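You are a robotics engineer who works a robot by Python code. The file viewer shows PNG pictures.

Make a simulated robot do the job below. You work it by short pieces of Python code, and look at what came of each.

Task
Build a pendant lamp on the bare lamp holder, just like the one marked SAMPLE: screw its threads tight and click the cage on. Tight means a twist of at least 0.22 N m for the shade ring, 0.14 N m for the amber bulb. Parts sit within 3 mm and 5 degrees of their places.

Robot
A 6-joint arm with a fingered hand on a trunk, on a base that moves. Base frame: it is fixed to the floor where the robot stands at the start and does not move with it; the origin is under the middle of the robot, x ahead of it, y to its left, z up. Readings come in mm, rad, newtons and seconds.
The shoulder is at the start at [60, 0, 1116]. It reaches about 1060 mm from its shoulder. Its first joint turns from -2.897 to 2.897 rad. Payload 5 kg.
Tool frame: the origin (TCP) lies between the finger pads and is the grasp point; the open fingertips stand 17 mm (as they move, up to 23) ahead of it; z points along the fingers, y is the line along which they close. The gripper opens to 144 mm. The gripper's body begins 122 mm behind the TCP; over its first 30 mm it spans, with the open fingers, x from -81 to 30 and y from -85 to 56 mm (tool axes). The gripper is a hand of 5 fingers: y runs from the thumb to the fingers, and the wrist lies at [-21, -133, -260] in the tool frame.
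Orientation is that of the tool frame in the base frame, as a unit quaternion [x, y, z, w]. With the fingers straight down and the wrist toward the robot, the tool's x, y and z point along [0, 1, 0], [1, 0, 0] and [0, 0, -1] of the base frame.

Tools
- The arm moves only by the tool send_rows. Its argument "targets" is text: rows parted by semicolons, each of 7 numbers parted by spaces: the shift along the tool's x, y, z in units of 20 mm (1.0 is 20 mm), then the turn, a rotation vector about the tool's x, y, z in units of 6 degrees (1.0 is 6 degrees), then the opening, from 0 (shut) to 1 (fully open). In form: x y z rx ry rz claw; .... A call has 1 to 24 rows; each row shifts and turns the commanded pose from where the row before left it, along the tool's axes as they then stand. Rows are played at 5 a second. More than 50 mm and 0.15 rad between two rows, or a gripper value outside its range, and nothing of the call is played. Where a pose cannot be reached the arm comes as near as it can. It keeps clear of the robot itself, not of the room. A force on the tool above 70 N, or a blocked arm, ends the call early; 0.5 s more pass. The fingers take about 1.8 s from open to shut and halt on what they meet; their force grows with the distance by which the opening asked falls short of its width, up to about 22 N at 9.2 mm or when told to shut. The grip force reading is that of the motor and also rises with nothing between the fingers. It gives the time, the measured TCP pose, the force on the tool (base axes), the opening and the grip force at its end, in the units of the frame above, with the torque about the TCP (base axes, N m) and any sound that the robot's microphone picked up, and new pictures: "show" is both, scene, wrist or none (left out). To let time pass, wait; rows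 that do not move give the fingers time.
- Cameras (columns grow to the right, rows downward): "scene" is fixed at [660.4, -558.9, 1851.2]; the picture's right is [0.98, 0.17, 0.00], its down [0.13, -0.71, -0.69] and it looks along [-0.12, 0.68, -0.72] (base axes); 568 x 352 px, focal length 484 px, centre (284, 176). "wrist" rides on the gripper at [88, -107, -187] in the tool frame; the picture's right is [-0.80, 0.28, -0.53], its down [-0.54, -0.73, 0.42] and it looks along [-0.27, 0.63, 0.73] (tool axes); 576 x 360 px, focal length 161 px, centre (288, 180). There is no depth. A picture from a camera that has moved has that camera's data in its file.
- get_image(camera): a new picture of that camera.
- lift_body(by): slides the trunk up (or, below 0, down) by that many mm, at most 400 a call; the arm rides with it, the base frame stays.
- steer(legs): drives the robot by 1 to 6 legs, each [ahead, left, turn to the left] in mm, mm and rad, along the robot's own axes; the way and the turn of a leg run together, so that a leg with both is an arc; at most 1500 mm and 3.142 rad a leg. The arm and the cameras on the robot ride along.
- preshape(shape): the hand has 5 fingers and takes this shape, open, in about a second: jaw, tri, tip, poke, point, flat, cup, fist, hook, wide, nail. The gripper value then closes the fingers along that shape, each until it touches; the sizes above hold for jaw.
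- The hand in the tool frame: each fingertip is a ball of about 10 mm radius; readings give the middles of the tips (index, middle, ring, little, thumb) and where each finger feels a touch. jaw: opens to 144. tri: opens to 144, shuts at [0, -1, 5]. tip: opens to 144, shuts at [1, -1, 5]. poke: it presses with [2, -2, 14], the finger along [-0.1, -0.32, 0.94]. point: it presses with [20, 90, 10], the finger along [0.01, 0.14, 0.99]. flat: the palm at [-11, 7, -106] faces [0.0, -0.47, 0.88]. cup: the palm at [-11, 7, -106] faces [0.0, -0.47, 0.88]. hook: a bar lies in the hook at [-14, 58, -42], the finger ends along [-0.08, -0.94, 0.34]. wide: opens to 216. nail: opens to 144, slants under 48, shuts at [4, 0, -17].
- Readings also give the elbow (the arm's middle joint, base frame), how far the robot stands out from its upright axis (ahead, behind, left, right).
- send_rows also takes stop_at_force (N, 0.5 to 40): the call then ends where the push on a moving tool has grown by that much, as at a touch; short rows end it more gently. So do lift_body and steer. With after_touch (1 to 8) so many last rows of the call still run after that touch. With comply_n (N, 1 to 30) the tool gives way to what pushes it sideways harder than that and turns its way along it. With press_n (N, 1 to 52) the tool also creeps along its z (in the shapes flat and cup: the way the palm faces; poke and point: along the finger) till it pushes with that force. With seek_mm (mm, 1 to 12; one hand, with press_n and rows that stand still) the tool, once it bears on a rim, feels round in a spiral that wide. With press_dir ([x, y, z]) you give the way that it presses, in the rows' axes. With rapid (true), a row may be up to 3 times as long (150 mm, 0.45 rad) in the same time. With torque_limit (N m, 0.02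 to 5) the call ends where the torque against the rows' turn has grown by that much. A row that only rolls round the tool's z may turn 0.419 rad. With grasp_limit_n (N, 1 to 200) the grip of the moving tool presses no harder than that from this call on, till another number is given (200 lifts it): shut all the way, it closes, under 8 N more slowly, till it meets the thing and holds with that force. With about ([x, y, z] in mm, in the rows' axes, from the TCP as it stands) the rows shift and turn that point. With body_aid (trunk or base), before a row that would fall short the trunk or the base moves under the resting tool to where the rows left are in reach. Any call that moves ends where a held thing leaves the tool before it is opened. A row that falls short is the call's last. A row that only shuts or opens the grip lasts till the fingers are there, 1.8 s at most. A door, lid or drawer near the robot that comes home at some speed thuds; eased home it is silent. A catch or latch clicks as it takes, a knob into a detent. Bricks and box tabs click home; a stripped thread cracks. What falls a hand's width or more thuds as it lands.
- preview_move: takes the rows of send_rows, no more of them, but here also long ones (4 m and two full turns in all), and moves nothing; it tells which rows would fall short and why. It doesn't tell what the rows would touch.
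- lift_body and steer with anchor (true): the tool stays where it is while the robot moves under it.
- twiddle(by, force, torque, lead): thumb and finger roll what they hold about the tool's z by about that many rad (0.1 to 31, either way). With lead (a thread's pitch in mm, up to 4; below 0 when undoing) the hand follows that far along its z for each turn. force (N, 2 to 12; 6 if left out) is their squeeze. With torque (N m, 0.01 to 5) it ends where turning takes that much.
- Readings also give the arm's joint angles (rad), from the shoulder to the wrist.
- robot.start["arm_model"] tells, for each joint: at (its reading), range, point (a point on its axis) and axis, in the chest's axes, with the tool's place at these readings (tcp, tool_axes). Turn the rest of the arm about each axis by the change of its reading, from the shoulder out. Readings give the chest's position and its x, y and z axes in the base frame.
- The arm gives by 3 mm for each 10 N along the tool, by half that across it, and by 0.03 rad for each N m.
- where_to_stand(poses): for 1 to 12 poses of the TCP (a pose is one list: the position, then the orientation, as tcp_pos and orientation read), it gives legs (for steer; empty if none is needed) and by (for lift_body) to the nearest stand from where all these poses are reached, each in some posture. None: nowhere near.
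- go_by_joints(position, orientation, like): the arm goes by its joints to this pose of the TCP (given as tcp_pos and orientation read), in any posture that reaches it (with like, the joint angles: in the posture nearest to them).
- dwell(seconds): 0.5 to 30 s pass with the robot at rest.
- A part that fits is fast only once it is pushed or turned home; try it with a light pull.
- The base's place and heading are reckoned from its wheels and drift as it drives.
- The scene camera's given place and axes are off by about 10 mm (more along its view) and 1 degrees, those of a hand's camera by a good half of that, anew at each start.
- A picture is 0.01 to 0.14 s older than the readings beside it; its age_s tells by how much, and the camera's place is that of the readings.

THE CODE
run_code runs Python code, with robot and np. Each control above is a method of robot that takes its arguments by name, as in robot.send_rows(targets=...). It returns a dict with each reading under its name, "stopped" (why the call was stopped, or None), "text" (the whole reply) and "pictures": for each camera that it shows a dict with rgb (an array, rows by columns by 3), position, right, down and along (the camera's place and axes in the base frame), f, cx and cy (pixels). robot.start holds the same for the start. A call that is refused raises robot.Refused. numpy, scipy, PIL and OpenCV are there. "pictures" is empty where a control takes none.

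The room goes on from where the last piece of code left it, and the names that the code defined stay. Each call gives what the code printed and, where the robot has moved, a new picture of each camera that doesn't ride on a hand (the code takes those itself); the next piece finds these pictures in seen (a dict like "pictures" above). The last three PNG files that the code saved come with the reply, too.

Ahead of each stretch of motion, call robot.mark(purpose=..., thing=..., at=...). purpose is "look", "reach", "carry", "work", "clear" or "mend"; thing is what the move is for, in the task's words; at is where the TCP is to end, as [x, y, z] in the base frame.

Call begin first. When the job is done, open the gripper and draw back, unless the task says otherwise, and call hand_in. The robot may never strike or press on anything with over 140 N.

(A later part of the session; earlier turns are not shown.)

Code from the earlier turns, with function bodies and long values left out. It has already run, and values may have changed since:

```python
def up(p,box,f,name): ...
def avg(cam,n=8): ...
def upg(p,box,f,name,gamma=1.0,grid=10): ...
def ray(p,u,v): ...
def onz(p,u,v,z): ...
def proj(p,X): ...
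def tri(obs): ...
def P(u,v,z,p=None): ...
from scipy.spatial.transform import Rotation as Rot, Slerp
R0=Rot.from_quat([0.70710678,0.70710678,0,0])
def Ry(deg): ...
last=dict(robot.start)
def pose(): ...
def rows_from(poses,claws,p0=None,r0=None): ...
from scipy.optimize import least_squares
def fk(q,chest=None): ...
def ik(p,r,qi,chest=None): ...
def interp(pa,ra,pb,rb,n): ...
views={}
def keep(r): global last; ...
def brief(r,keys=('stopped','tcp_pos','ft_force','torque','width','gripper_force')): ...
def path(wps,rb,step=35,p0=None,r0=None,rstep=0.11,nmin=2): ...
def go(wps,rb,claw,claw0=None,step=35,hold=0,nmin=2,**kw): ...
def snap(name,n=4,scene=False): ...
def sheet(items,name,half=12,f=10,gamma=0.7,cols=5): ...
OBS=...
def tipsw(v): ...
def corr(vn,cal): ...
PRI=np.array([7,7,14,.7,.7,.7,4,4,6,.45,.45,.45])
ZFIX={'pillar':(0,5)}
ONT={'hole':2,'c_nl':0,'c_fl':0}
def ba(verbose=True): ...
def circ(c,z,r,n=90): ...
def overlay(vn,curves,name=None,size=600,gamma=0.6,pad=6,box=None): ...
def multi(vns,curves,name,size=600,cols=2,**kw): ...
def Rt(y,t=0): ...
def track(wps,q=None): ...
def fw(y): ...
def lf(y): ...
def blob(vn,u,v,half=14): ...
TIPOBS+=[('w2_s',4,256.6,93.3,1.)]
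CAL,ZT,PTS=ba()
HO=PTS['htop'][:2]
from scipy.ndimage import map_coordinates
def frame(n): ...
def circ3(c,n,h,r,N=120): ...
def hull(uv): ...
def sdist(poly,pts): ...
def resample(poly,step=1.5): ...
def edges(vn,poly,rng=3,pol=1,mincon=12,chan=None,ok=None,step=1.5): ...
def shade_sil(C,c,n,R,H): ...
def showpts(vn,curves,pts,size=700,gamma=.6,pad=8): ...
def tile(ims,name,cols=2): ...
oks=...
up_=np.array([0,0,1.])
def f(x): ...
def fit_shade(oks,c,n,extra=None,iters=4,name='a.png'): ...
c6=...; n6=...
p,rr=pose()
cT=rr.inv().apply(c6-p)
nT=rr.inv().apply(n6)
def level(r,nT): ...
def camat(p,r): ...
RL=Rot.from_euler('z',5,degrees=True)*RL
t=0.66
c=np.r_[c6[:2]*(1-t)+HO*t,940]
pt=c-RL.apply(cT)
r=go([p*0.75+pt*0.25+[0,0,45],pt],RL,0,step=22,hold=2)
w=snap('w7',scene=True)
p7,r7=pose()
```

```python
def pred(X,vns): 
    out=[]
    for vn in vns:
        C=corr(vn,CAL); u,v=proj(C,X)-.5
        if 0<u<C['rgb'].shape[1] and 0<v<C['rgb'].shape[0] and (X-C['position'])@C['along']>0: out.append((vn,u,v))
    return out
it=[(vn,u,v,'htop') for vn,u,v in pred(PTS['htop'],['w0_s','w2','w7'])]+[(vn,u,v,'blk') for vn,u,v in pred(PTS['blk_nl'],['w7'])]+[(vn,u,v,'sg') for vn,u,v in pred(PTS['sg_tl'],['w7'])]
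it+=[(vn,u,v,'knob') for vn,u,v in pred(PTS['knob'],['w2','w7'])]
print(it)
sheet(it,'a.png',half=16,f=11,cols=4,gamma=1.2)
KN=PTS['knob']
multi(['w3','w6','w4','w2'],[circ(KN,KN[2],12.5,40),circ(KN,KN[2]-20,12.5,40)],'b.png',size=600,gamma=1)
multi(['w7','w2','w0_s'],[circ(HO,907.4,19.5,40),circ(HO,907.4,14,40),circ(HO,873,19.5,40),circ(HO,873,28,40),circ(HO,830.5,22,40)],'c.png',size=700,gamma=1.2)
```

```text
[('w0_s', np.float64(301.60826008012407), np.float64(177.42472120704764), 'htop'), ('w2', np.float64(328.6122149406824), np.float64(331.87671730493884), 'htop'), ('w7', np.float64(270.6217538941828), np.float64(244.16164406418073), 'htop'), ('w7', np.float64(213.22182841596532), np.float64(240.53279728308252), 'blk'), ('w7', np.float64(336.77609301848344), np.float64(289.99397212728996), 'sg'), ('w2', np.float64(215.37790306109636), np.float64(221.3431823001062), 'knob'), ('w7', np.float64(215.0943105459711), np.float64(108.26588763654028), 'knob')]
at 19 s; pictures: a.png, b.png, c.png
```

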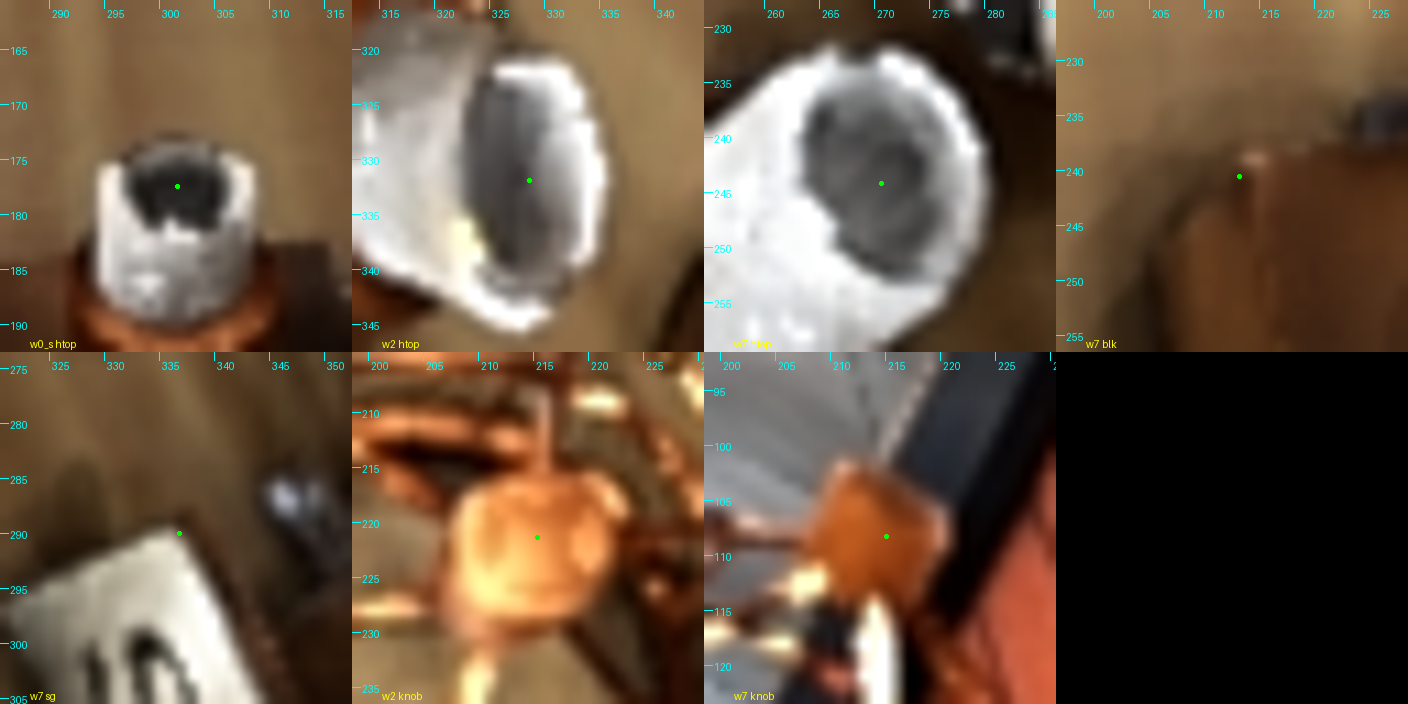

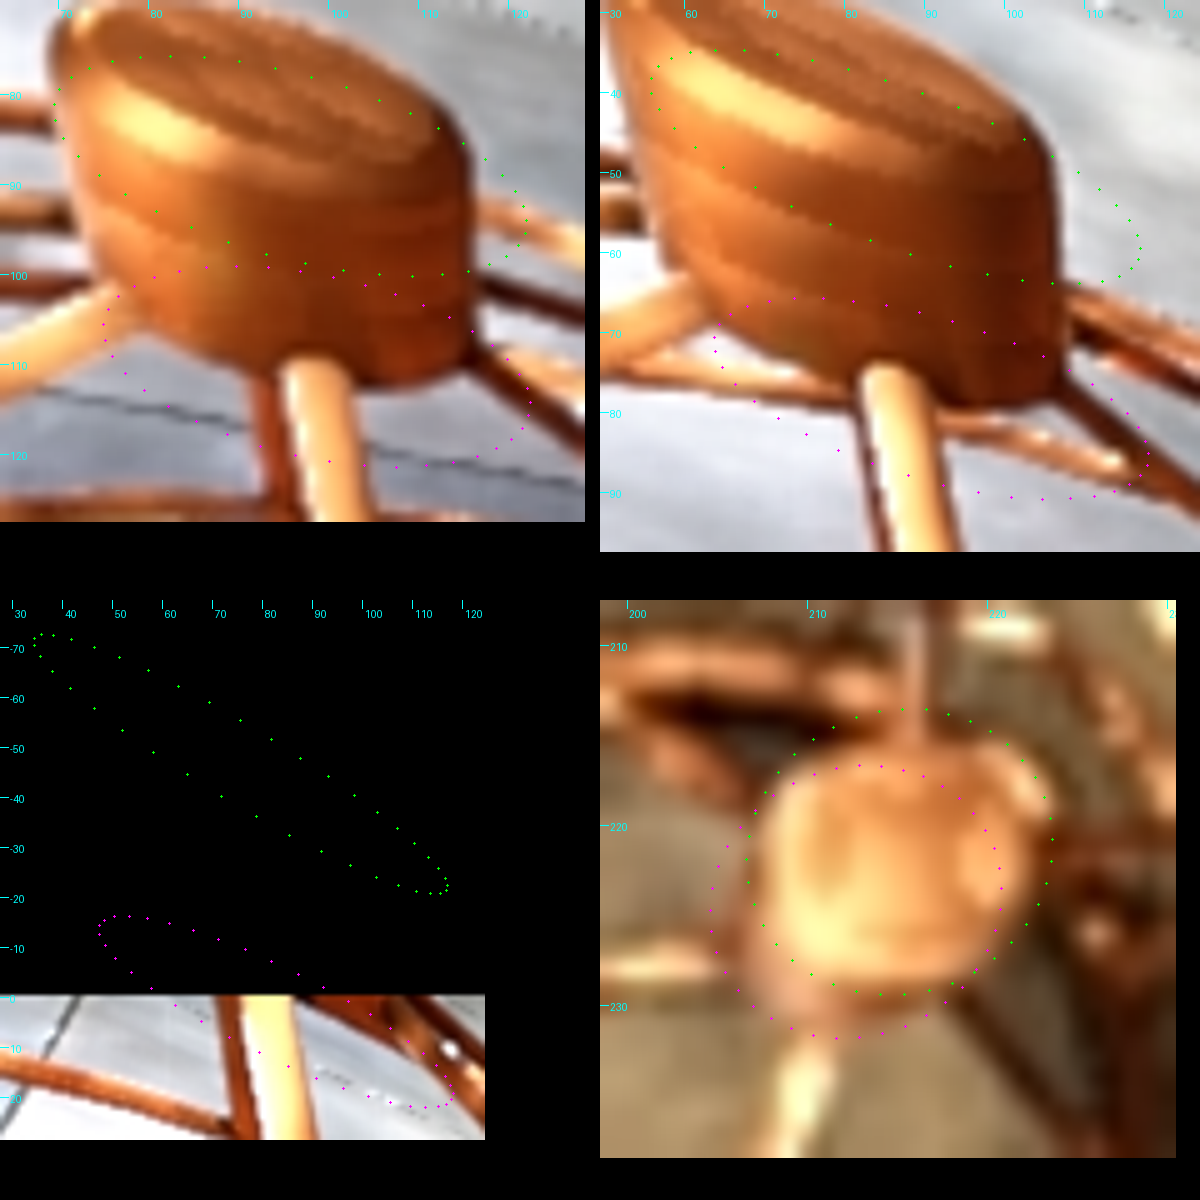

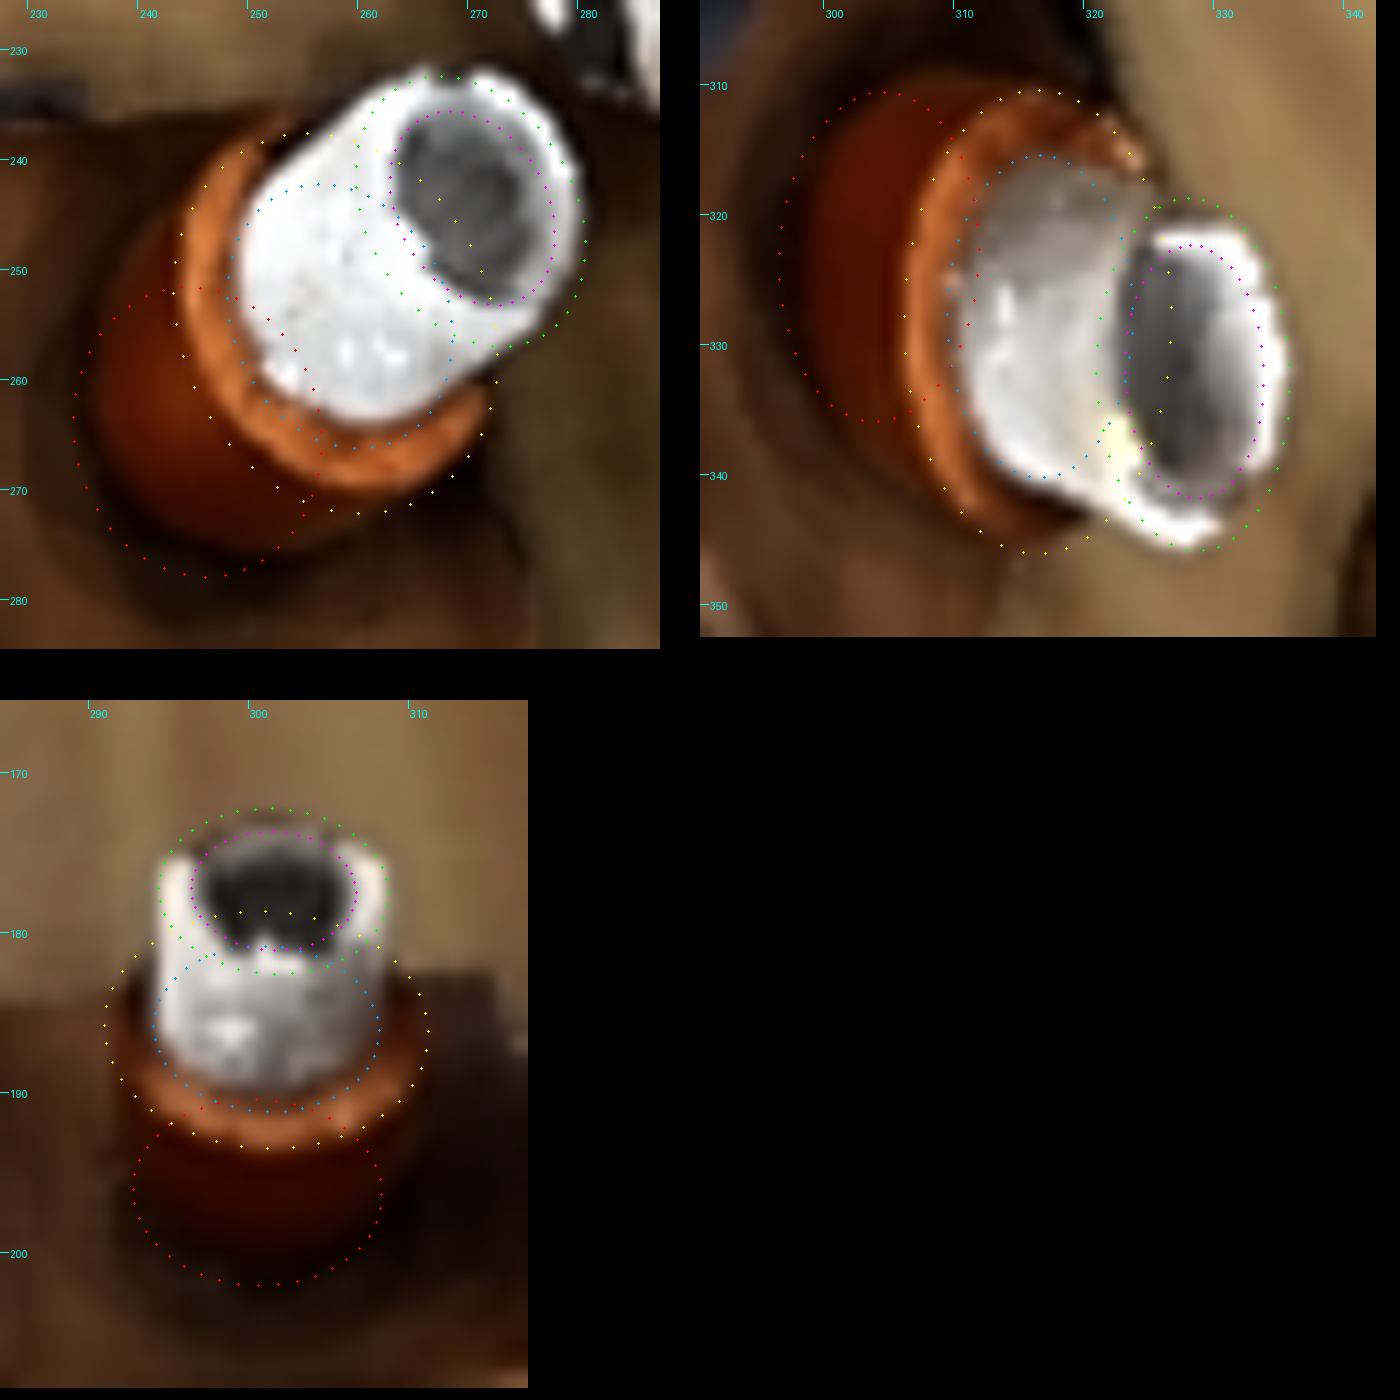

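```python
OBS['knob'].update({'w3':(91.3,78.3),'w6':(76.5,36.3),'w7':(215.7,105.2),'w2':(215.2,221.8)})
OBS['knob']['w1']=(215.2,221.7)
OBS['htop'].update({'w7':(270.3,243.5),'w2':(328.3,332.1)}); OBS['htop']['w1']=(328.4,331.8); OBS['htop']['w0_s']=(301.5,177.6)
OBS['blk_nl']['w7']=(214.3,238.8)
OBS['sg_tl']['w7']=(336.8,289.3)
VOFF={}
def ba(verbose=True,sp=0.7):
    names=list(OBS); wv=sorted({vn for o in OBS.values() for vn in o if not vn.endswith('_s')}); n=len(names)
    X0=np.concatenate([tri([(views[vn],u+.5,v+.5) for vn,(u,v) in OBS[k].items()])[0] for k in names])
    used=set(wv)|{vn for o in OBS.values() for vn in o}|{t[0] for t in TIPOBS}
    def f(x,show=False):
        cal=x[:12];zt=x[12];res=list(cal/PRI);C={vn:corr(vn,cal) for vn in used};C0=dict(C)
        for j,vn in enumerate(wv):
            o=x[13+3*n+3*j:16+3*n+3*j];res+=list(o/sp);C[vn]=dict(C[vn]);C[vn]['position']=C[vn]['position']+o
            if show: print(vn,o.round(1),end=' ')
        if show: print()
        for i,k in enumerate(names):
            X=x[13+3*i:16+3*i];rr={}
            for vn,(u,v) in OBS[k].items():
                e=proj(C[vn],X)-.5-(u,v);res+=list(e/0.5);rr[vn]=e.round(1).tolist()
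            if k in ZFIX: res.append((X[2]-ZFIX[k][0])/ZFIX[k][1])
            if k in ONT: res.append((X[2]-zt-ONT[k])/1.)
            if show: print(k,X.round(1),rr)
        for vn,i,u,v,s in TIPOBS:
            e=proj(C0[vn],tipsw(views[vn])[i])-.5-(u,v);res+=list(e/s)
            if show: print('tip',vn,i,e.round(1),end='; ')
        return np.array(res)
    s=least_squares(f,np.r_[np.zeros(12),795,X0,np.zeros(3*len(wv))],loss='soft_l1',f_scale=1.5)
    if verbose: f(s.x,True)
    sd=np.sqrt(np.diag(np.linalg.inv(s.jac.T@s.jac)))
    print('\ncal',s.x[:12].round(2),'\nsd',sd[:13].round(2),'zt',s.x[12].round(1))
    return s.x[:12],s.x[12],{k:s.x[13+3*i:16+3*i] for i,k in enumerate(names)}
np.set_printoptions(suppress=True,linewidth=160)
CAL,ZT,PTS=ba(); SH=PTS['hole'][:2]; HO=PTS['htop'][:2]
E={vn:edges(vn,shade_sil(corr(vn,CAL),[*SH,ZT],up_,104,62),ok=ok) for vn,ok in oks.items()}
def f(x): return np.concatenate([sdist(shade_sil(corr(vn,CAL),x[:3],up_,x[3],x[4]),e) for vn,e in E.items()])
s=least_squares(f,[*SH,ZT,103,62],loss='soft_l1',f_scale=.4,diff_step=1e-4);print(s.x.round(1),np.std(s.fun)); SR,SHH=s.x[3:5]
c7,n7=fit_shade({'w7':lambda u,v:(u<314 and v<160) or (u<272),'w7_s':lambda u,v:(v<114 and u>296) or u>340 or (u>305 and v>160)},p7+r7.apply(cT),r7.apply(nT))
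```

```text
w0 [0.5 0.1 0.3] w1 [-0.3 -0.1  0. ] w2 [-0.2 -0.  -0. ] w3 [-0.3 -0.4 -0.3] w6 [1.1 0.5 0.2] w7 [-0.4 -0.2 -0.4] 
hole [678.7 652.2 799.2] {'w0_s': [0.1, -0.1], 'w0': [-0.5, 0.6], 'w1': [0.1, 0.0], 'w3': [0.0, -0.0], 'w2': [0.1, -0.0]}
c_nl [293.3 688.1 797. ] {'w0_s': [-0.4, 0.5], 'w0': [0.0, -2.0], 'w1': [-0.1, 0.0]}
c_fl [888.9 854.5 797. ] {'w0_s': [-0.1, 0.1], 'w0': [-0.0, -0.1], 'w1': [0.2, -0.1]}
knob [431.3 619.2 948.9] {'w0_s': [-0.2, -0.7], 'w0': [1.1, -0.5], 'w1': [-0.2, 0.0], 'w3': [-0.1, 0.2], 'w6': [0.2, -0.1], 'w7': [-0.3, 0.3], 'w2': [-0.2, 0.0]}
htop [564.2 347.7 907.2] {'w0_s': [0.1, 0.1], 'w1': [-0.2, 0.1], 'w7': [0.1, -0.1], 'w2': [0.0, 0.0]}
blk_nl [503.6 383.5 832.8] {'w0_s': [0.5, -0.4], 'w1': [0.1, -0.0], 'w7': [-0.4, 0.1]}
pillar [ 594.9 1260.1    0.8] {'w0': [-0.1, 0.3], 'w1': [0.2, -0.1]}
sg_tl [776.2 297.4 849.2] {'w0_s': [0.8, -0.4], 'w1': [-0.6, 0.9], 'w7': [0.0, -0.0]}
sg_tr [820.6 137.8 847. ] {'w0_s': [-0.2, 0.1], 'w1': [0.2, -0.2]}
sg_br [818.9 136.7 800.3] {'w0_s': [-0.4, 0.2], 'w1': [0.4, -0.5]}
tip w0 0 [ 0.4 -0. ]; tip w1 0 [0.7 0.9]; tip w0 4 [-0.1 -0.6]; tip w1 4 [ 0.2 -0.6]; tip w0_s 4 [-0.   0.1]; tip w1_s 4 [-0.  1.]; tip w2_s 4 [0.3 0.2]; 
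cal [ 5.23 -1.8  -1.26  0.32  0.35 -0.46  0.13  0.46  2.78  0.03  0.01 -0.02] 
sd [5.49 5.52 5.74 0.23 0.22 0.18 1.1  1.26 1.53 0.16 0.18 0.16 2.51] zt 797.1
[678.4 651.8 798.8 104.5  61.8] 0.5731213420205318
c [606.6 441.8 942.4] n [0.007 0.033 0.999] tilt 1.9 rms 0.36 sd [0.24 0.78 0.53 0.36 0.31]
in tool [-23.6  81.8  56.2] [-0.015  0.39  -0.921]
at 19 s; pictures: a.png
```

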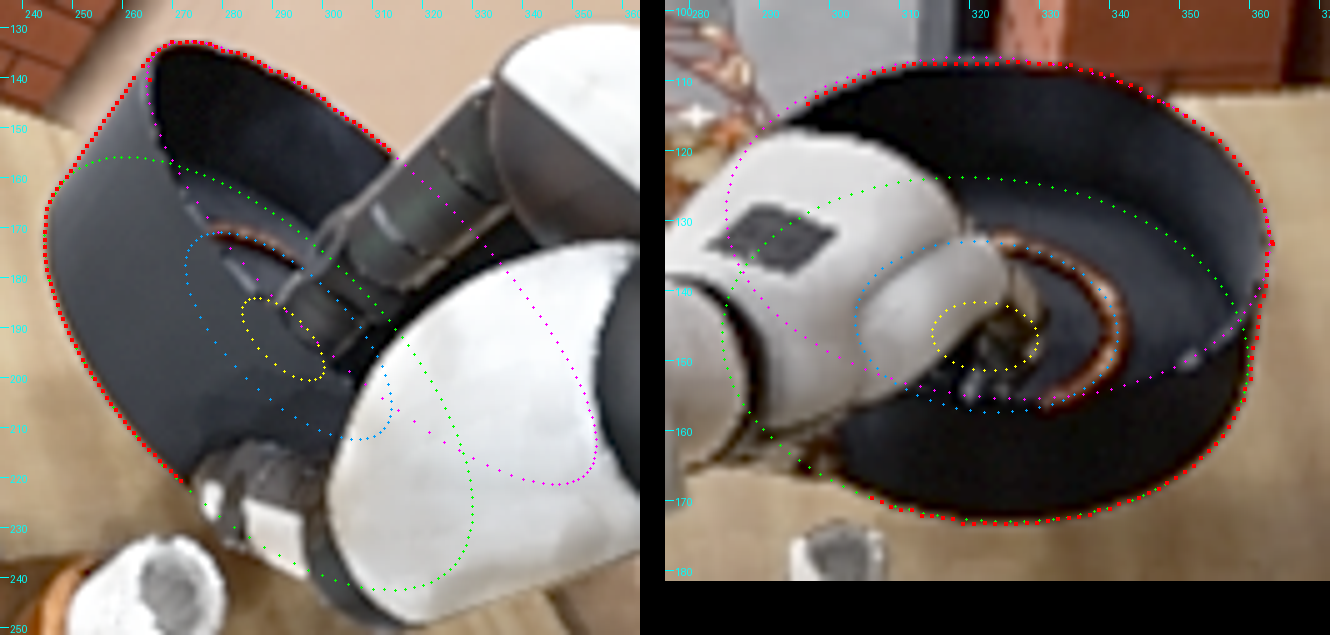

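```python
def radial(X,c,n):
    v=np.array(X)-c; h=v@n; return np.linalg.norm(v-np.outer(h,n),axis=1),h
oksA=dict(oks); oks5={'w5':lambda u,v:(u<320 and v<150) or (u<272),'w5_s':lambda u,v:(u>362) or (u>337 and v>145)}
oks6={'w6':lambda u,v:(u<314 and v<160) or (u<272),'w6_s':lambda u,v:(u>358) or (u>337 and v>140)}
oks7={'w7':lambda u,v:(u<314 and v<160) or (u<272),'w7_s':lambda u,v:(v<114 and u>296) or u>340 or (u>305 and v>160)}
c5,n5=fit_shade(oks5,[690,645,798],up_); c6,n6=fit_shade(oks6,c6,n6)
groups=[(oksA,np.r_[SH,798.8],up_),(oks5,c5,n5),(oks6,c6,n6),(oks7,c7,n7)]
EE=[{vn:edges(vn,shade_sil(corr(vn,CAL),c,n,SR,SHH),ok=ok,rng=2.5) for vn,ok in o.items()} for o,c,n in groups]
un=lambda a:np.r_[a/100,1]/np.linalg.norm(np.r_[a/100,1])
def unpack(x): return [(x[4:7],up_),(np.r_[x[7:9],x[6]],up_),(x[9:12],un(x[12:14])),(x[14:17],un(x[17:19]))]
def f(x,show=False):
    R_,H_,bs,bw=x[:4];res=[]
    for (c,n),E,g in zip(unpack(x),EE,(None,'w5','w6','w7')):
        for vn,e in E.items():
            d=sdist(shade_sil(corr(vn,CAL),c,n,R_,H_),e)-(bs if vn.endswith('_s') else bw); res.append(d/0.4*min(1,np.sqrt(25/len(d))))
        if g:
            rad,h=radial(tipsw(views[g]),c,n); res.append([((rad[4]+rad[:3].mean())/2-(R_-1))/0.6])
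            if show: print(g,rad.round(1),h.round(1))
    return np.concatenate(res)
s=least_squares(f,np.r_[104,62,0,0,SH,798.8,c5[:2],c6,n6[:2]*100,c7,n7[:2]*100],loss='soft_l1');f(s.x,True)
print(s.x.round(2)); print(np.sqrt(np.diag(np.linalg.inv(s.jac.T@s.jac))).round(2))
for (c,n),g in zip(unpack(s.x)[1:],('w5','w6','w7')):
    p_,r_=views[g]['tcp'];print(g,r_.inv().apply(c-p_).round(1),r_.inv().apply(n).round(3))
XS=s.x
```

```text
c [689.7 645.8 799.1] n [0.011 0.004 1.   ] tilt 0.7 rms 0.52 sd [0.58 1.51 1.18 0.47 0.71]
in tool [-15.1  91.5  48.5] [-0.009  0.214 -0.977]
c [694.2 638.4 830.7] n [0.076 0.136 0.988] tilt 9.0 rms 0.2 sd [0.44 1.04 0.88 0.4  0.43]
in tool [-22.4  84.9  59.7] [-0.01   0.357 -0.934]
w5 [ 93.7  92.3  93.9  93.3 113.1] [24.8 24.5 28.5 48.8 20.7]
w6 [ 94.9  92.2  93.2  93.3 112.4] [21.4 22.8 26.5 49.3 16.7]
w7 [ 94.9  92.3  91.9  91.8 111.6] [18.4 19.3 25.1 45.4 13.3]
[103.65  59.95   0.33   0.58 678.26 651.24 799.98 689.97 645.66 693.91 637.24 832.35   7.36  13.9  607.07 443.56 941.88   0.67   2.51]
[0.35 0.58 0.14 0.18 0.25 0.36 0.52 0.31 0.48 0.38 0.65 0.68 0.53 0.48 0.33 0.69 0.59 0.54 0.46]
w5 [-15.4  91.6  47.6] [-0.001  0.206 -0.979]
w6 [-22.6  84.1  57.8] [-0.006  0.357 -0.934]
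w7 [-23.5  83.4  57.3] [-0.017  0.383 -0.924]
at 19 s; pictures: a.png
```

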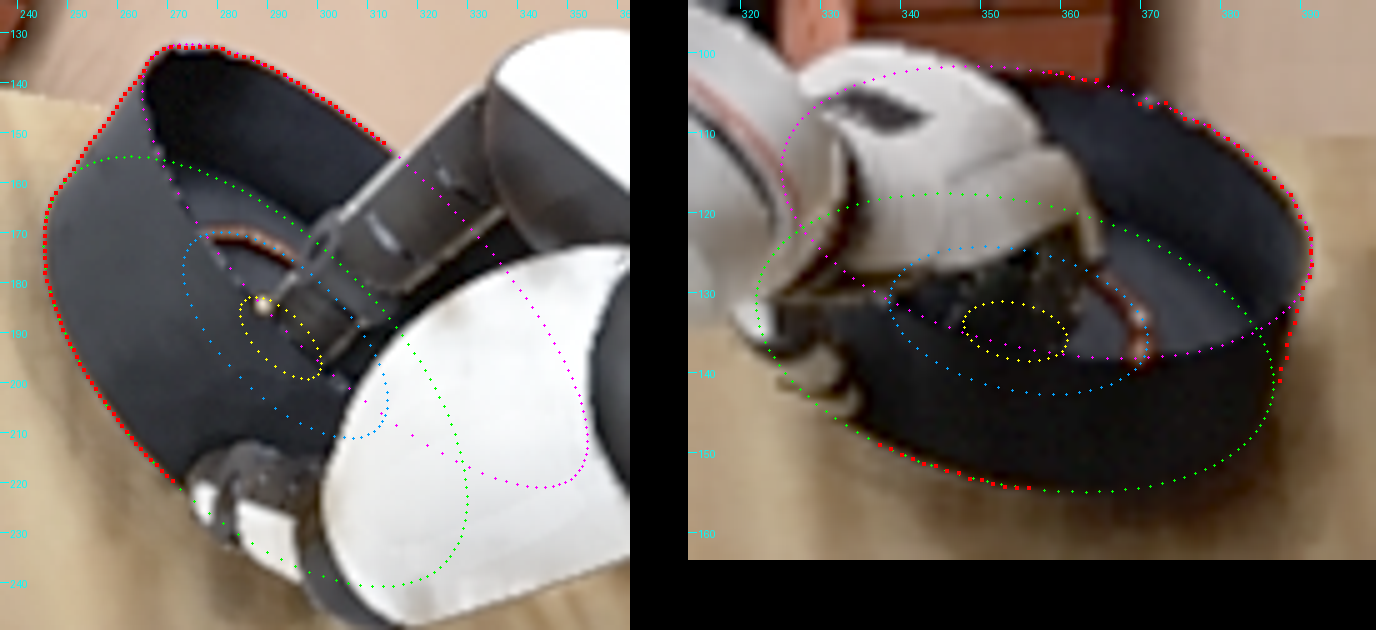

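```python
SR,SHH=104.3,61.2
cT=np.array([-23.3,83.6,57.5]); nT=np.array([-0.015,0.378,-0.926]); nT/=np.linalg.norm(nT)
p,rr=pose(); RL=level(rr,nT)
pt=np.r_[HO,916]-RL.apply(cT)
r=go([np.r_[pt[:2]*0.8+p[:2]*0.2,pt[2]+17],pt],RL,0,step=16,hold=2)
print(r['text'])
w=snap('w8',scene=True)
p8,r8=pose(); print('pred',(p8+r8.apply(cT)).round(1),HO)
oks8={'w8':lambda u,v:(u<314 and v<160) or (u<252),'w8_s':lambda u,v:(v<150 and u>270) or u>322 }
c8,n8=fit_shade(oks8,p8+r8.apply(cT),r8.apply(nT))
print(radial(tipsw(views['w8']),c8,n8))
upg(w,(200,100,400,300),5,'b.png',0.7)
```

```text
{'stopped': None, 'tcp_pos': [508.8, 261.1, 938.9], 'ft_force': [-0.4, -0.3, -3.0], 'torque': [-0.24, 0.19, -0.04], 'width': 1.6, 'gripper_force': 22.2} rpy [ -1.11 -21.84  70.16]
clock: 21.6
tcp_pos: [508.8, 261.1, 938.9]
orientation: [0.171, 0.967, 0.185, 0.042]
ft_force: [-0.4, -0.3, -3.0]
mean force: [0.11, 0.14, -3.46]
torque: [-0.24, 0.19, -0.04]
width: 1.6
gripper_force: 22.2
shape: jaw
fingertips: [[7.0, 7.7, 5.5], [-16.2, 6.1, 3.8], [-38.9, 8.9, 1.4], [-60.2, 22.5, -16.4], [0.0, -12.1, 2.9]]
touch: [[9.8, 2.4, 2.5], [-15.5, -1.2, 2.1], [-39.9, 0.7, -1.8], [-64.2, 16.9, -21.0], [-1.1, -5.5, 7.0]]
joint angles: [-0.119, 0.258, 0.0, 2.283, 1.347, 1.011, -2.71]
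elbow: [185.9, 16.5, 1447.5]
joints allow a turn about the tool's z of: [1.047, -0.698]
trunk travel left (down, up): [-525.0, 65.0]
robot x, y, heading: [-1.3, -1.1, -0.006]
stands out: [596.0, 319.0, 319.0, 319.0]
chest position: [-0.1, 0.6, 1114.9]
chest axes: [[1.0, 0.0, -0.0009], [0.0, 1.0, -0.0008], [0.0009, 0.0008, 1.0]]
pred [565.3 345.8 917.1] [564.16934392 347.6910826 ]
c [564.3 349.7 912.5] n [ 0.002 -0.012  1.   ] tilt 0.7 rms 0.38 sd [0.25 0.73 0.58 0.52 0.49]
in tool [-20.9  85.   62.9] [-0.024  0.362 -0.932]
(array([ 97.16084046,  95.15067487,  94.85692454,  95.01508207, 114.30470983]), array([24.78185481, 26.33459032, 30.12247927, 52.13994898, 20.19330712]))
at 22 s; pictures: scene, a.png, b.png
```

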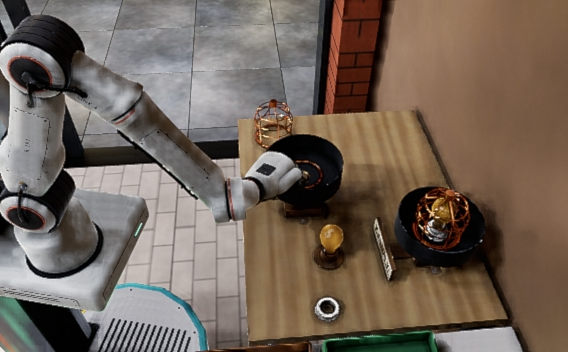

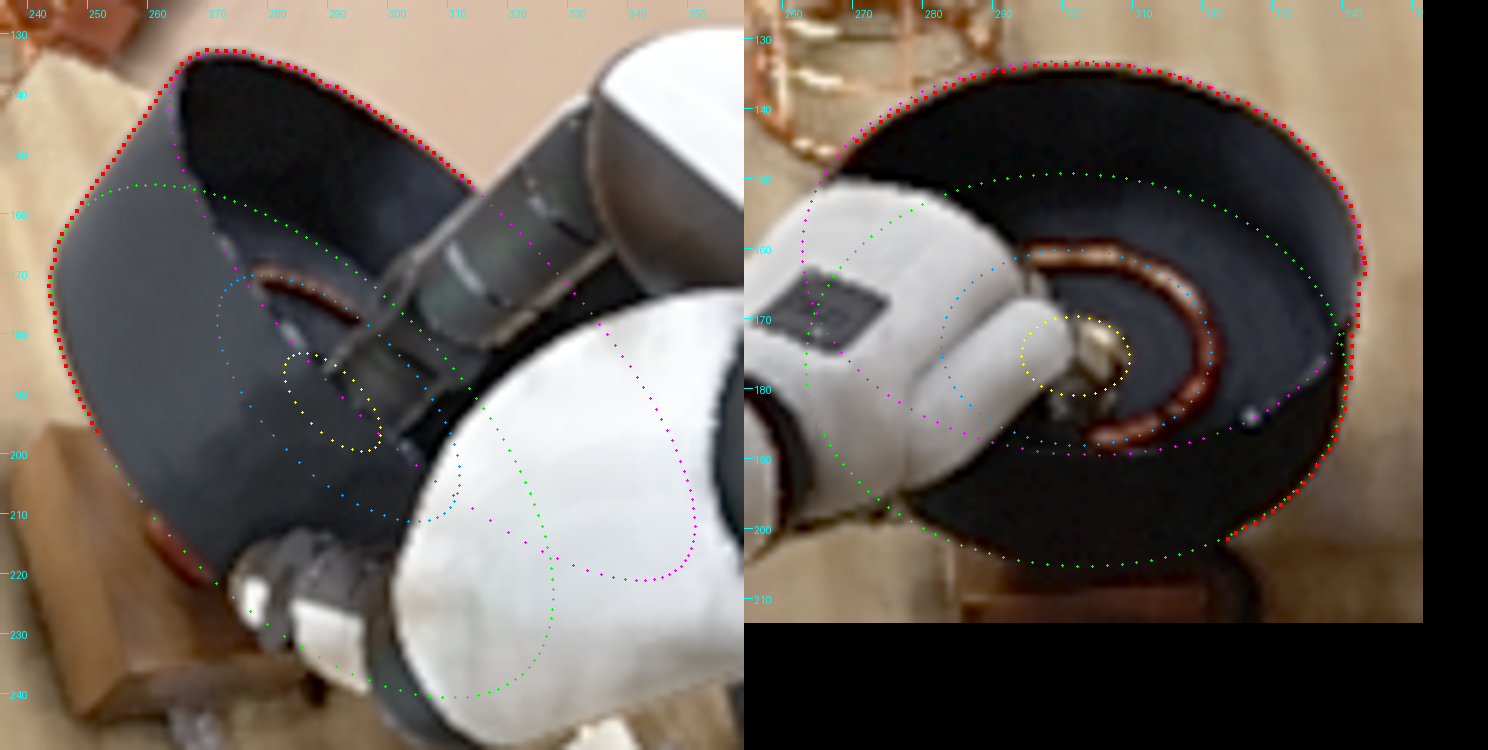

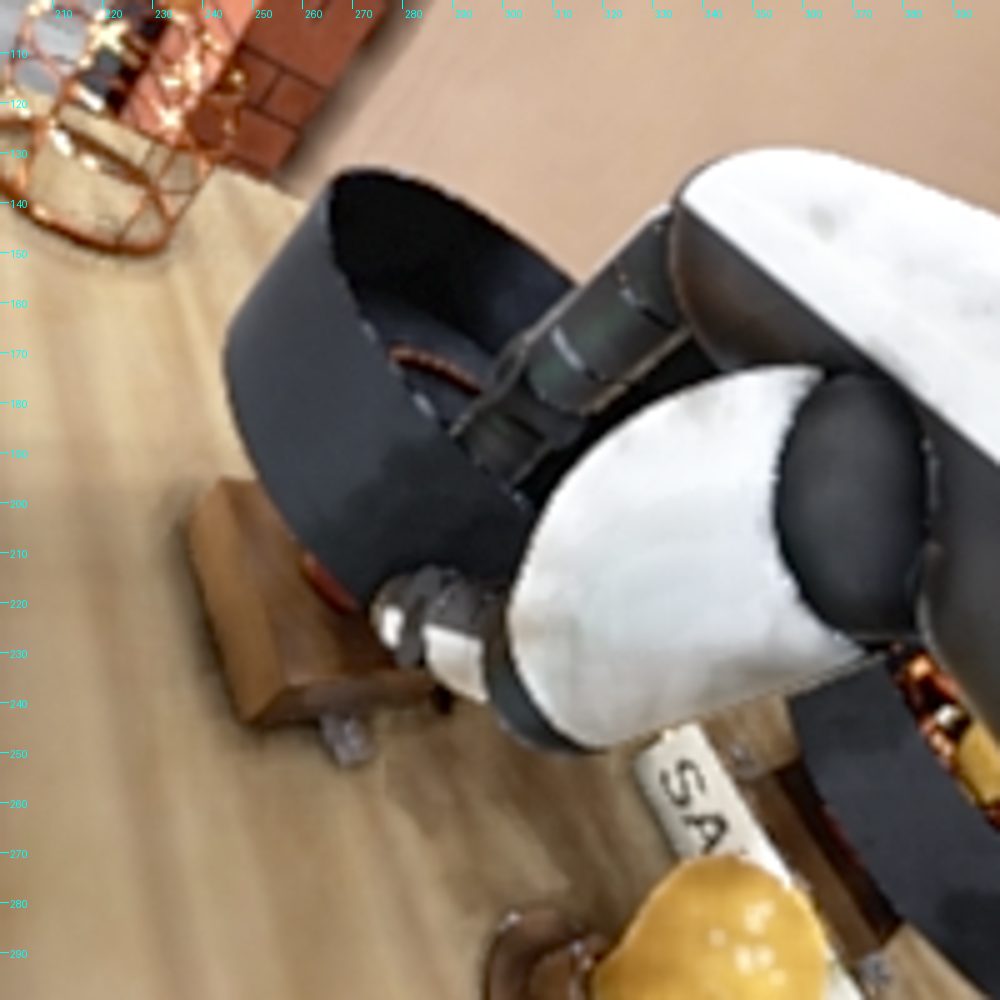

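```python
def line(d,n,claw,rot=None):
    p,rr=pose(); return rows_from([(p+np.array(d)*(i+1)/n,rr) for i in range(n)],[claw]*n)
p,rr=pose()
ps=[(p+[-0.3,1.0,-3],rr)]+[(p+[-0.3,1.0,-3-3*(i+1)],rr) for i in range(15)]
r=keep(robot.send_rows(targets=rows_from(ps,[0]*len(ps)),stop_at_force=2.0)); print(r['text'])
p,rr=pose(); print('hole',(p+rr.apply(cT)).round(1))
w=snap('w9',scene=True)
upg(w,(200,100,400,300),5,'a.png',0.7)
upg(views['w9_s'],(240,120,360,230),8,'b.png',0.6)
```

```text
clock: 23.0
tcp_pos: [508.4, 261.7, 929.8]
orientation: [0.171, 0.966, 0.191, 0.04]
ft_force: [0.1, -0.5, -1.4]
torque: [-0.24, 0.12, -0.05]
width: 1.6
gripper_force: 22.2
shape: jaw
fingertips: [[7.0, 7.7, 5.5], [-16.2, 6.1, 3.8], [-38.9, 8.9, 1.4], [-60.2, 22.5, -16.4], [0.0, -12.1, 2.9]]
touch: [[9.5, 2.4, 2.9], [-14.1, -1.5, 2.1], [-41.0, 1.1, -2.3], [-62.8, 16.4, -22.4], [-1.3, -4.5, 5.8]]
joint angles: [-0.117, 0.283, 0.0, 2.288, 1.375, 1.023, -2.756]
elbow: [197.1, 14.8, 1445.4]
joints allow a turn about the tool's z of: [1.047, -0.698]
trunk travel left (down, up): [-525.0, 65.0]
robot x, y, heading: [-1.3, -1.1, -0.006]
stands out: [594.0, 319.0, 319.0, 319.0]
chest position: [-0.1, 0.5, 1114.9]
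chest axes: [[1.0, 0.0, -0.0009], [0.0, 1.0, -0.0007], [0.0009, 0.0007, 1.0]]
stopped in row 5: the force on the tool changed by as much as was asked; the commanded pose now lies on the row's line, as far along as the tool got
hole [564.8 346.7 908.9]
at 23 s; pictures: scene, a.png, b.png
```

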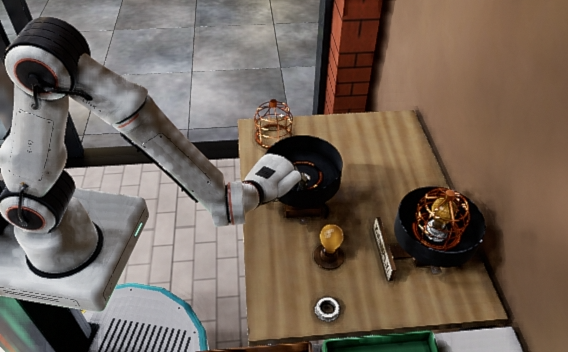

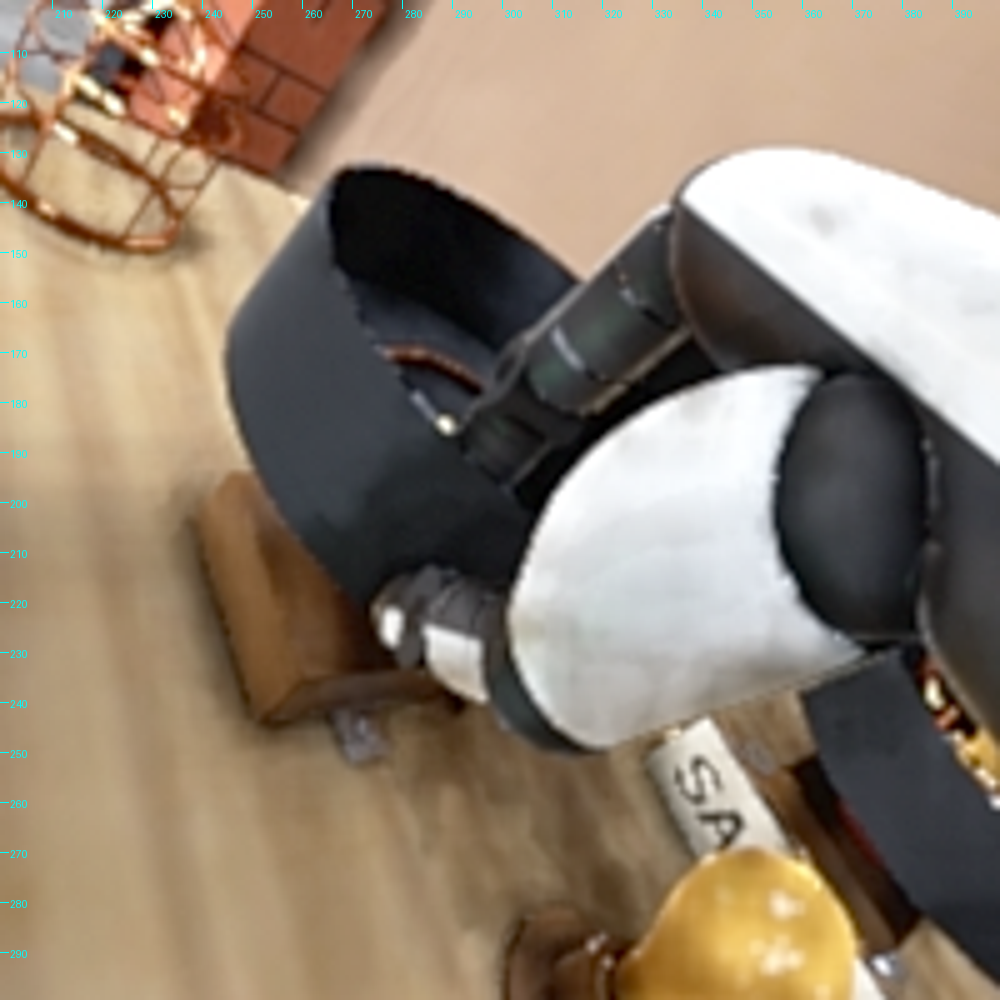

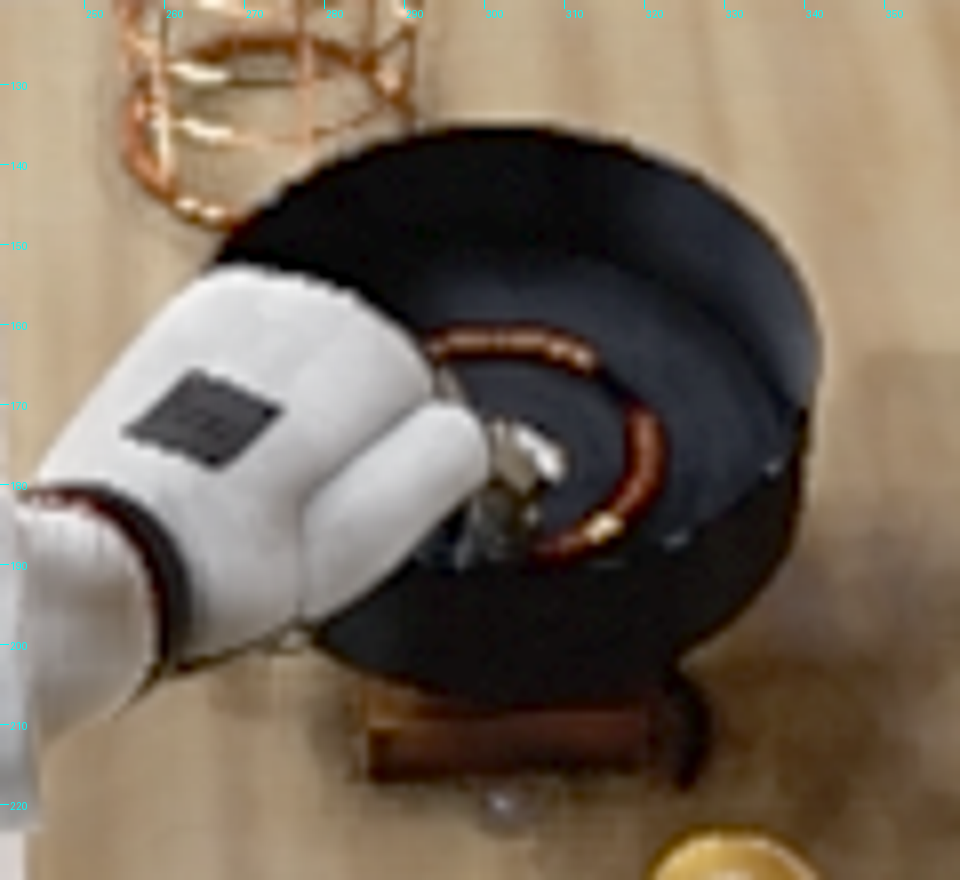

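```python
r_=robot.get_image(camera='scene'); print([k for k in r_], r_['text'])
views['w9_s']=dict(avg('scene',10),tcp=pose(),tips=last['fingertips'])
def ridge(vn,poly,ok=None,rng=2.5,step=1.5):
    a=views[vn]['rgb'].astype(float); g=a[...,0]-0.6*a[...,2]
    X,N=resample(poly,step);s=np.arange(-rng,rng+.01,.1);out=[]
    for x,n in zip(X,N):
        if ok is not None and not ok(*(x-.5)): continue
        q=x-.5+s[:,None]*n; v=map_coordinates(g,[q[:,1],q[:,0]],order=1); v=v-v.min()
        if v.max()>25:
            wv=np.clip(v-0.3*v.max(),0,None); out.append(x+n*(wv@s/wv.sum()))
    return np.array(out)
Cs=corr('w0_s',CAL); hc=onz(Cs,348.73+.5,139.41+.5,801)
e=ridge('w0_s',proj(Cs,circ(hc,807,52)),ok=lambda u,v:v<143)
s=least_squares(lambda x:sdist(hull(proj(Cs,circ(x[:2],807,x[2]))),e),[*hc[:2],52],loss='soft_l1',f_scale=.3);print('hole',hc.round(1),'collar@807',s.x.round(1))
s=least_squares(lambda x:sdist(hull(proj(Cs,circ(hc[:2],x[0],x[1]))),e),[807,52],loss='soft_l1',f_scale=.3);print('collar z,r',s.x.round(1),np.std(s.fun)); CH,CR=s.x[0]-800,s.x[1]
e0=edges('w0_s',shade_sil(Cs,[*hc[:2],800],up_,SR,SHH),rng=2.5)
s=least_squares(lambda x:sdist(shade_sil(Cs,[*x[:2],800],up_,x[2],60),e0),[*hc[:2],104],loss='soft_l1',f_scale=.3);print('sil',s.x.round(1))
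p9,r9=pose(); n9=r9.apply(nT); print('n9',n9.round(3))
ht=onz(Cs,301.5+.5,177.6+.5,907.2); print('holder',ht.round(1))
for vn,zc,n_ in (('w9_s',907.2,n9),('w8_s',915.2,r8.apply(nT))):
    e=ridge(vn,proj(Cs,circ3([*HO,zc],n_,CH,CR)),ok=lambda u,v:(u>296 and v<170) or u>308)
    s=least_squares(lambda x:sdist(hull(proj(Cs,circ3([*x[:2],zc],n_,CH,CR))),e),HO,loss='soft_l1',f_scale=.3);print(vn,'collar',s.x.round(1),np.std(s.fun))
    e1=edges(vn,shade_sil(Cs,[*HO,zc],n_,SR,60),rng=2.5,ok=lambda u,v:(v<150 and u>270) or u>325 or (279<u<283 and v>198))
    s=least_squares(lambda x:sdist(shade_sil(Cs,[*x[:2],zc],n_,x[2],60),e1),[*HO,104],loss='soft_l1',f_scale=.3);print(vn,'sil',s.x.round(1),np.std(s.fun))
    if vn=='w9_s': im=showpts(vn,[circ3([*HO,zc],n_,CH,CR),circ3([*HO,zc],n_,1,21,40),circ(HO,907.2,19.5,40)],e,900)
tile([im,showpts('w7_s',[circ3([*HO,907.2],up_,CH,CR),circ3([*HO,907.2],up_,1,21,40),circ(HO,907.2,19.5,40)],[],900)],'a.png')
```

```text
['stopped', 'text', 'taken', 'pictures'] taken
hole [678.5 649.8 801. ] collar@807 [677.2 654.2  49.4]
collar z,r [810.1  49.7] 0.34681530044771064
sil [678.1 650.6 104.7]
n9 [ 0.001 -0.006  1.   ]
holder [563.8 348.1 907.2]
w9_s collar [564.8 349.2] 0.15083315080473533
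w9_s sil [564.1 350.2 104.4] 0.2517604992590718
w8_s collar [565.7 346. ] 0.13866375315575868
w8_s sil [565.6 347.1 104.1] 0.2023451977931518
at 23 s; pictures: a.png
```

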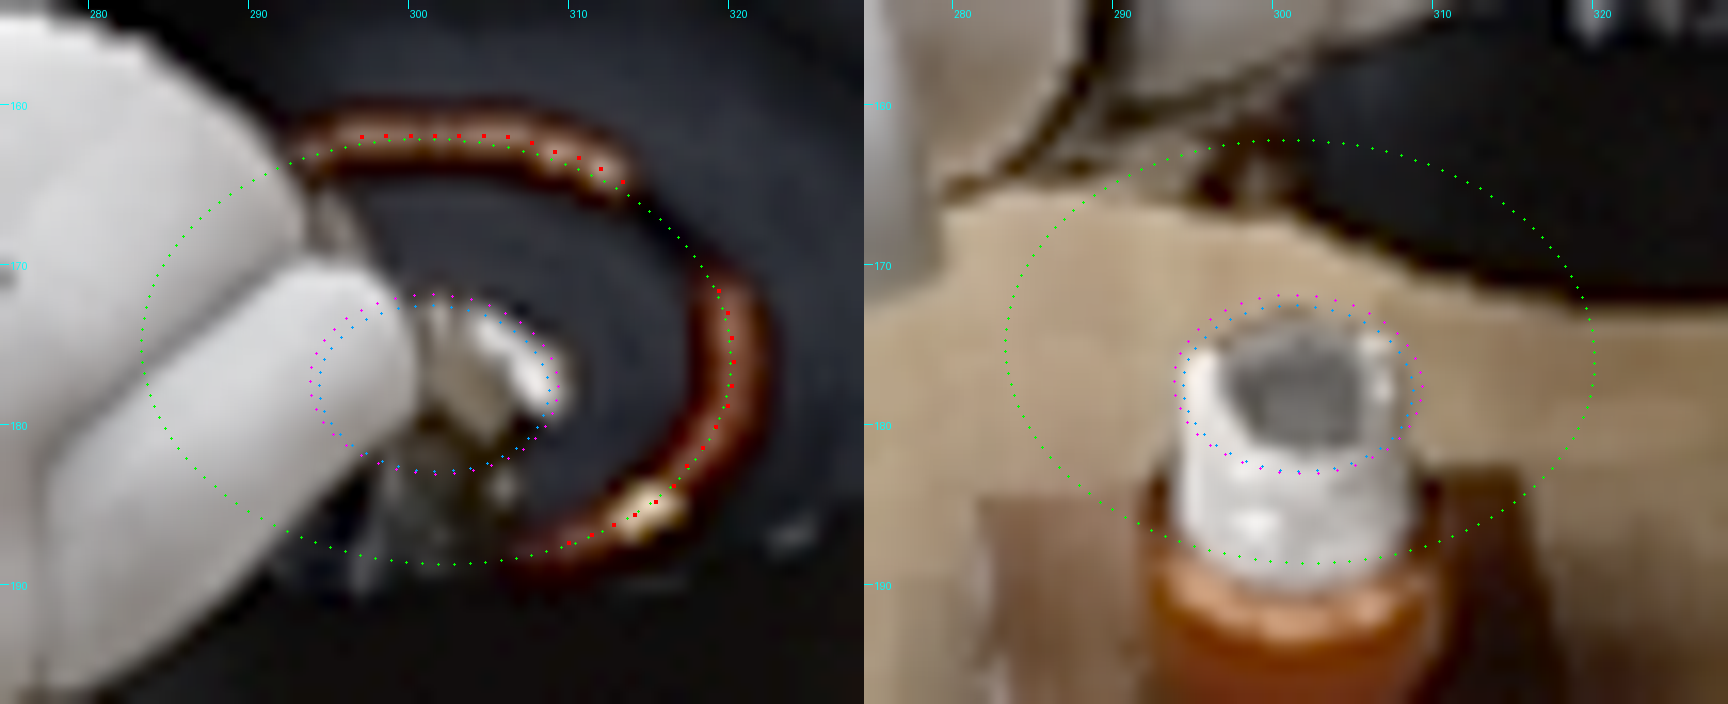

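```python
p,rr=pose()
ps=[(p+[-0.5,-0.9,0.3],rr),(p+[-0.9,-1.6,0],rr),(p+[-0.9,-1.6,-1],rr)]+[(p+[-0.9,-1.6,-1-2.7*(i+1)],rr) for i in range(14)]
r=keep(robot.send_rows(targets=rows_from(ps,[0]*len(ps)),stop_at_force=3.0)); print(r['text'])
p,rr=pose(); print('hole',(p+rr.apply(cT)).round(1))
w=snap('w10',scene=True)
upg(w,(200,100,400,300),5,'a.png',0.7)
upg(views['w10_s'],(240,120,360,230),8,'b.png',0.6)
```

```text
clock: 24.9
tcp_pos: [507.8, 261.0, 925.3]
orientation: [0.171, 0.965, 0.193, 0.042]
ft_force: [0.6, -0.7, -1.1]
torque: [-0.13, 0.05, -0.02]
width: 1.6
gripper_force: 22.0
shape: jaw
fingertips: [[7.0, 7.7, 5.5], [-16.2, 6.1, 3.8], [-38.9, 8.9, 1.4], [-60.2, 22.5, -16.4], [-1.1, -12.7, 2.8]]
touch: [[10.0, 1.9, 2.7], [-15.0, -0.6, 1.6], [-40.8, 0.7, -1.7], [-62.8, 14.7, -19.7], [-0.1, -4.1, 6.6]]
joint angles: [-0.113, 0.293, 0.0, 2.292, 1.384, 1.03, -2.779]
elbow: [200.8, 16.1, 1443.0]
joints allow a turn about the tool's z of: [1.047, -0.698]
trunk travel left (down, up): [-525.0, 65.0]
robot x, y, heading: [-1.3, -1.1, -0.006]
stands out: [594.0, 319.0, 319.0, 319.0]
chest position: [-0.2, 0.5, 1114.9]
chest axes: [[1.0, 0.0, -0.0008], [0.0, 1.0, -0.0007], [0.0008, 0.0007, 1.0]]
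stopped in row 7: the force on the tool changed by as much as was asked; the commanded pose now lies on the row's line, as far along as the tool got
hole [564.4 346.  905. ]
at 25 s; pictures: scene, a.png, b.png
```

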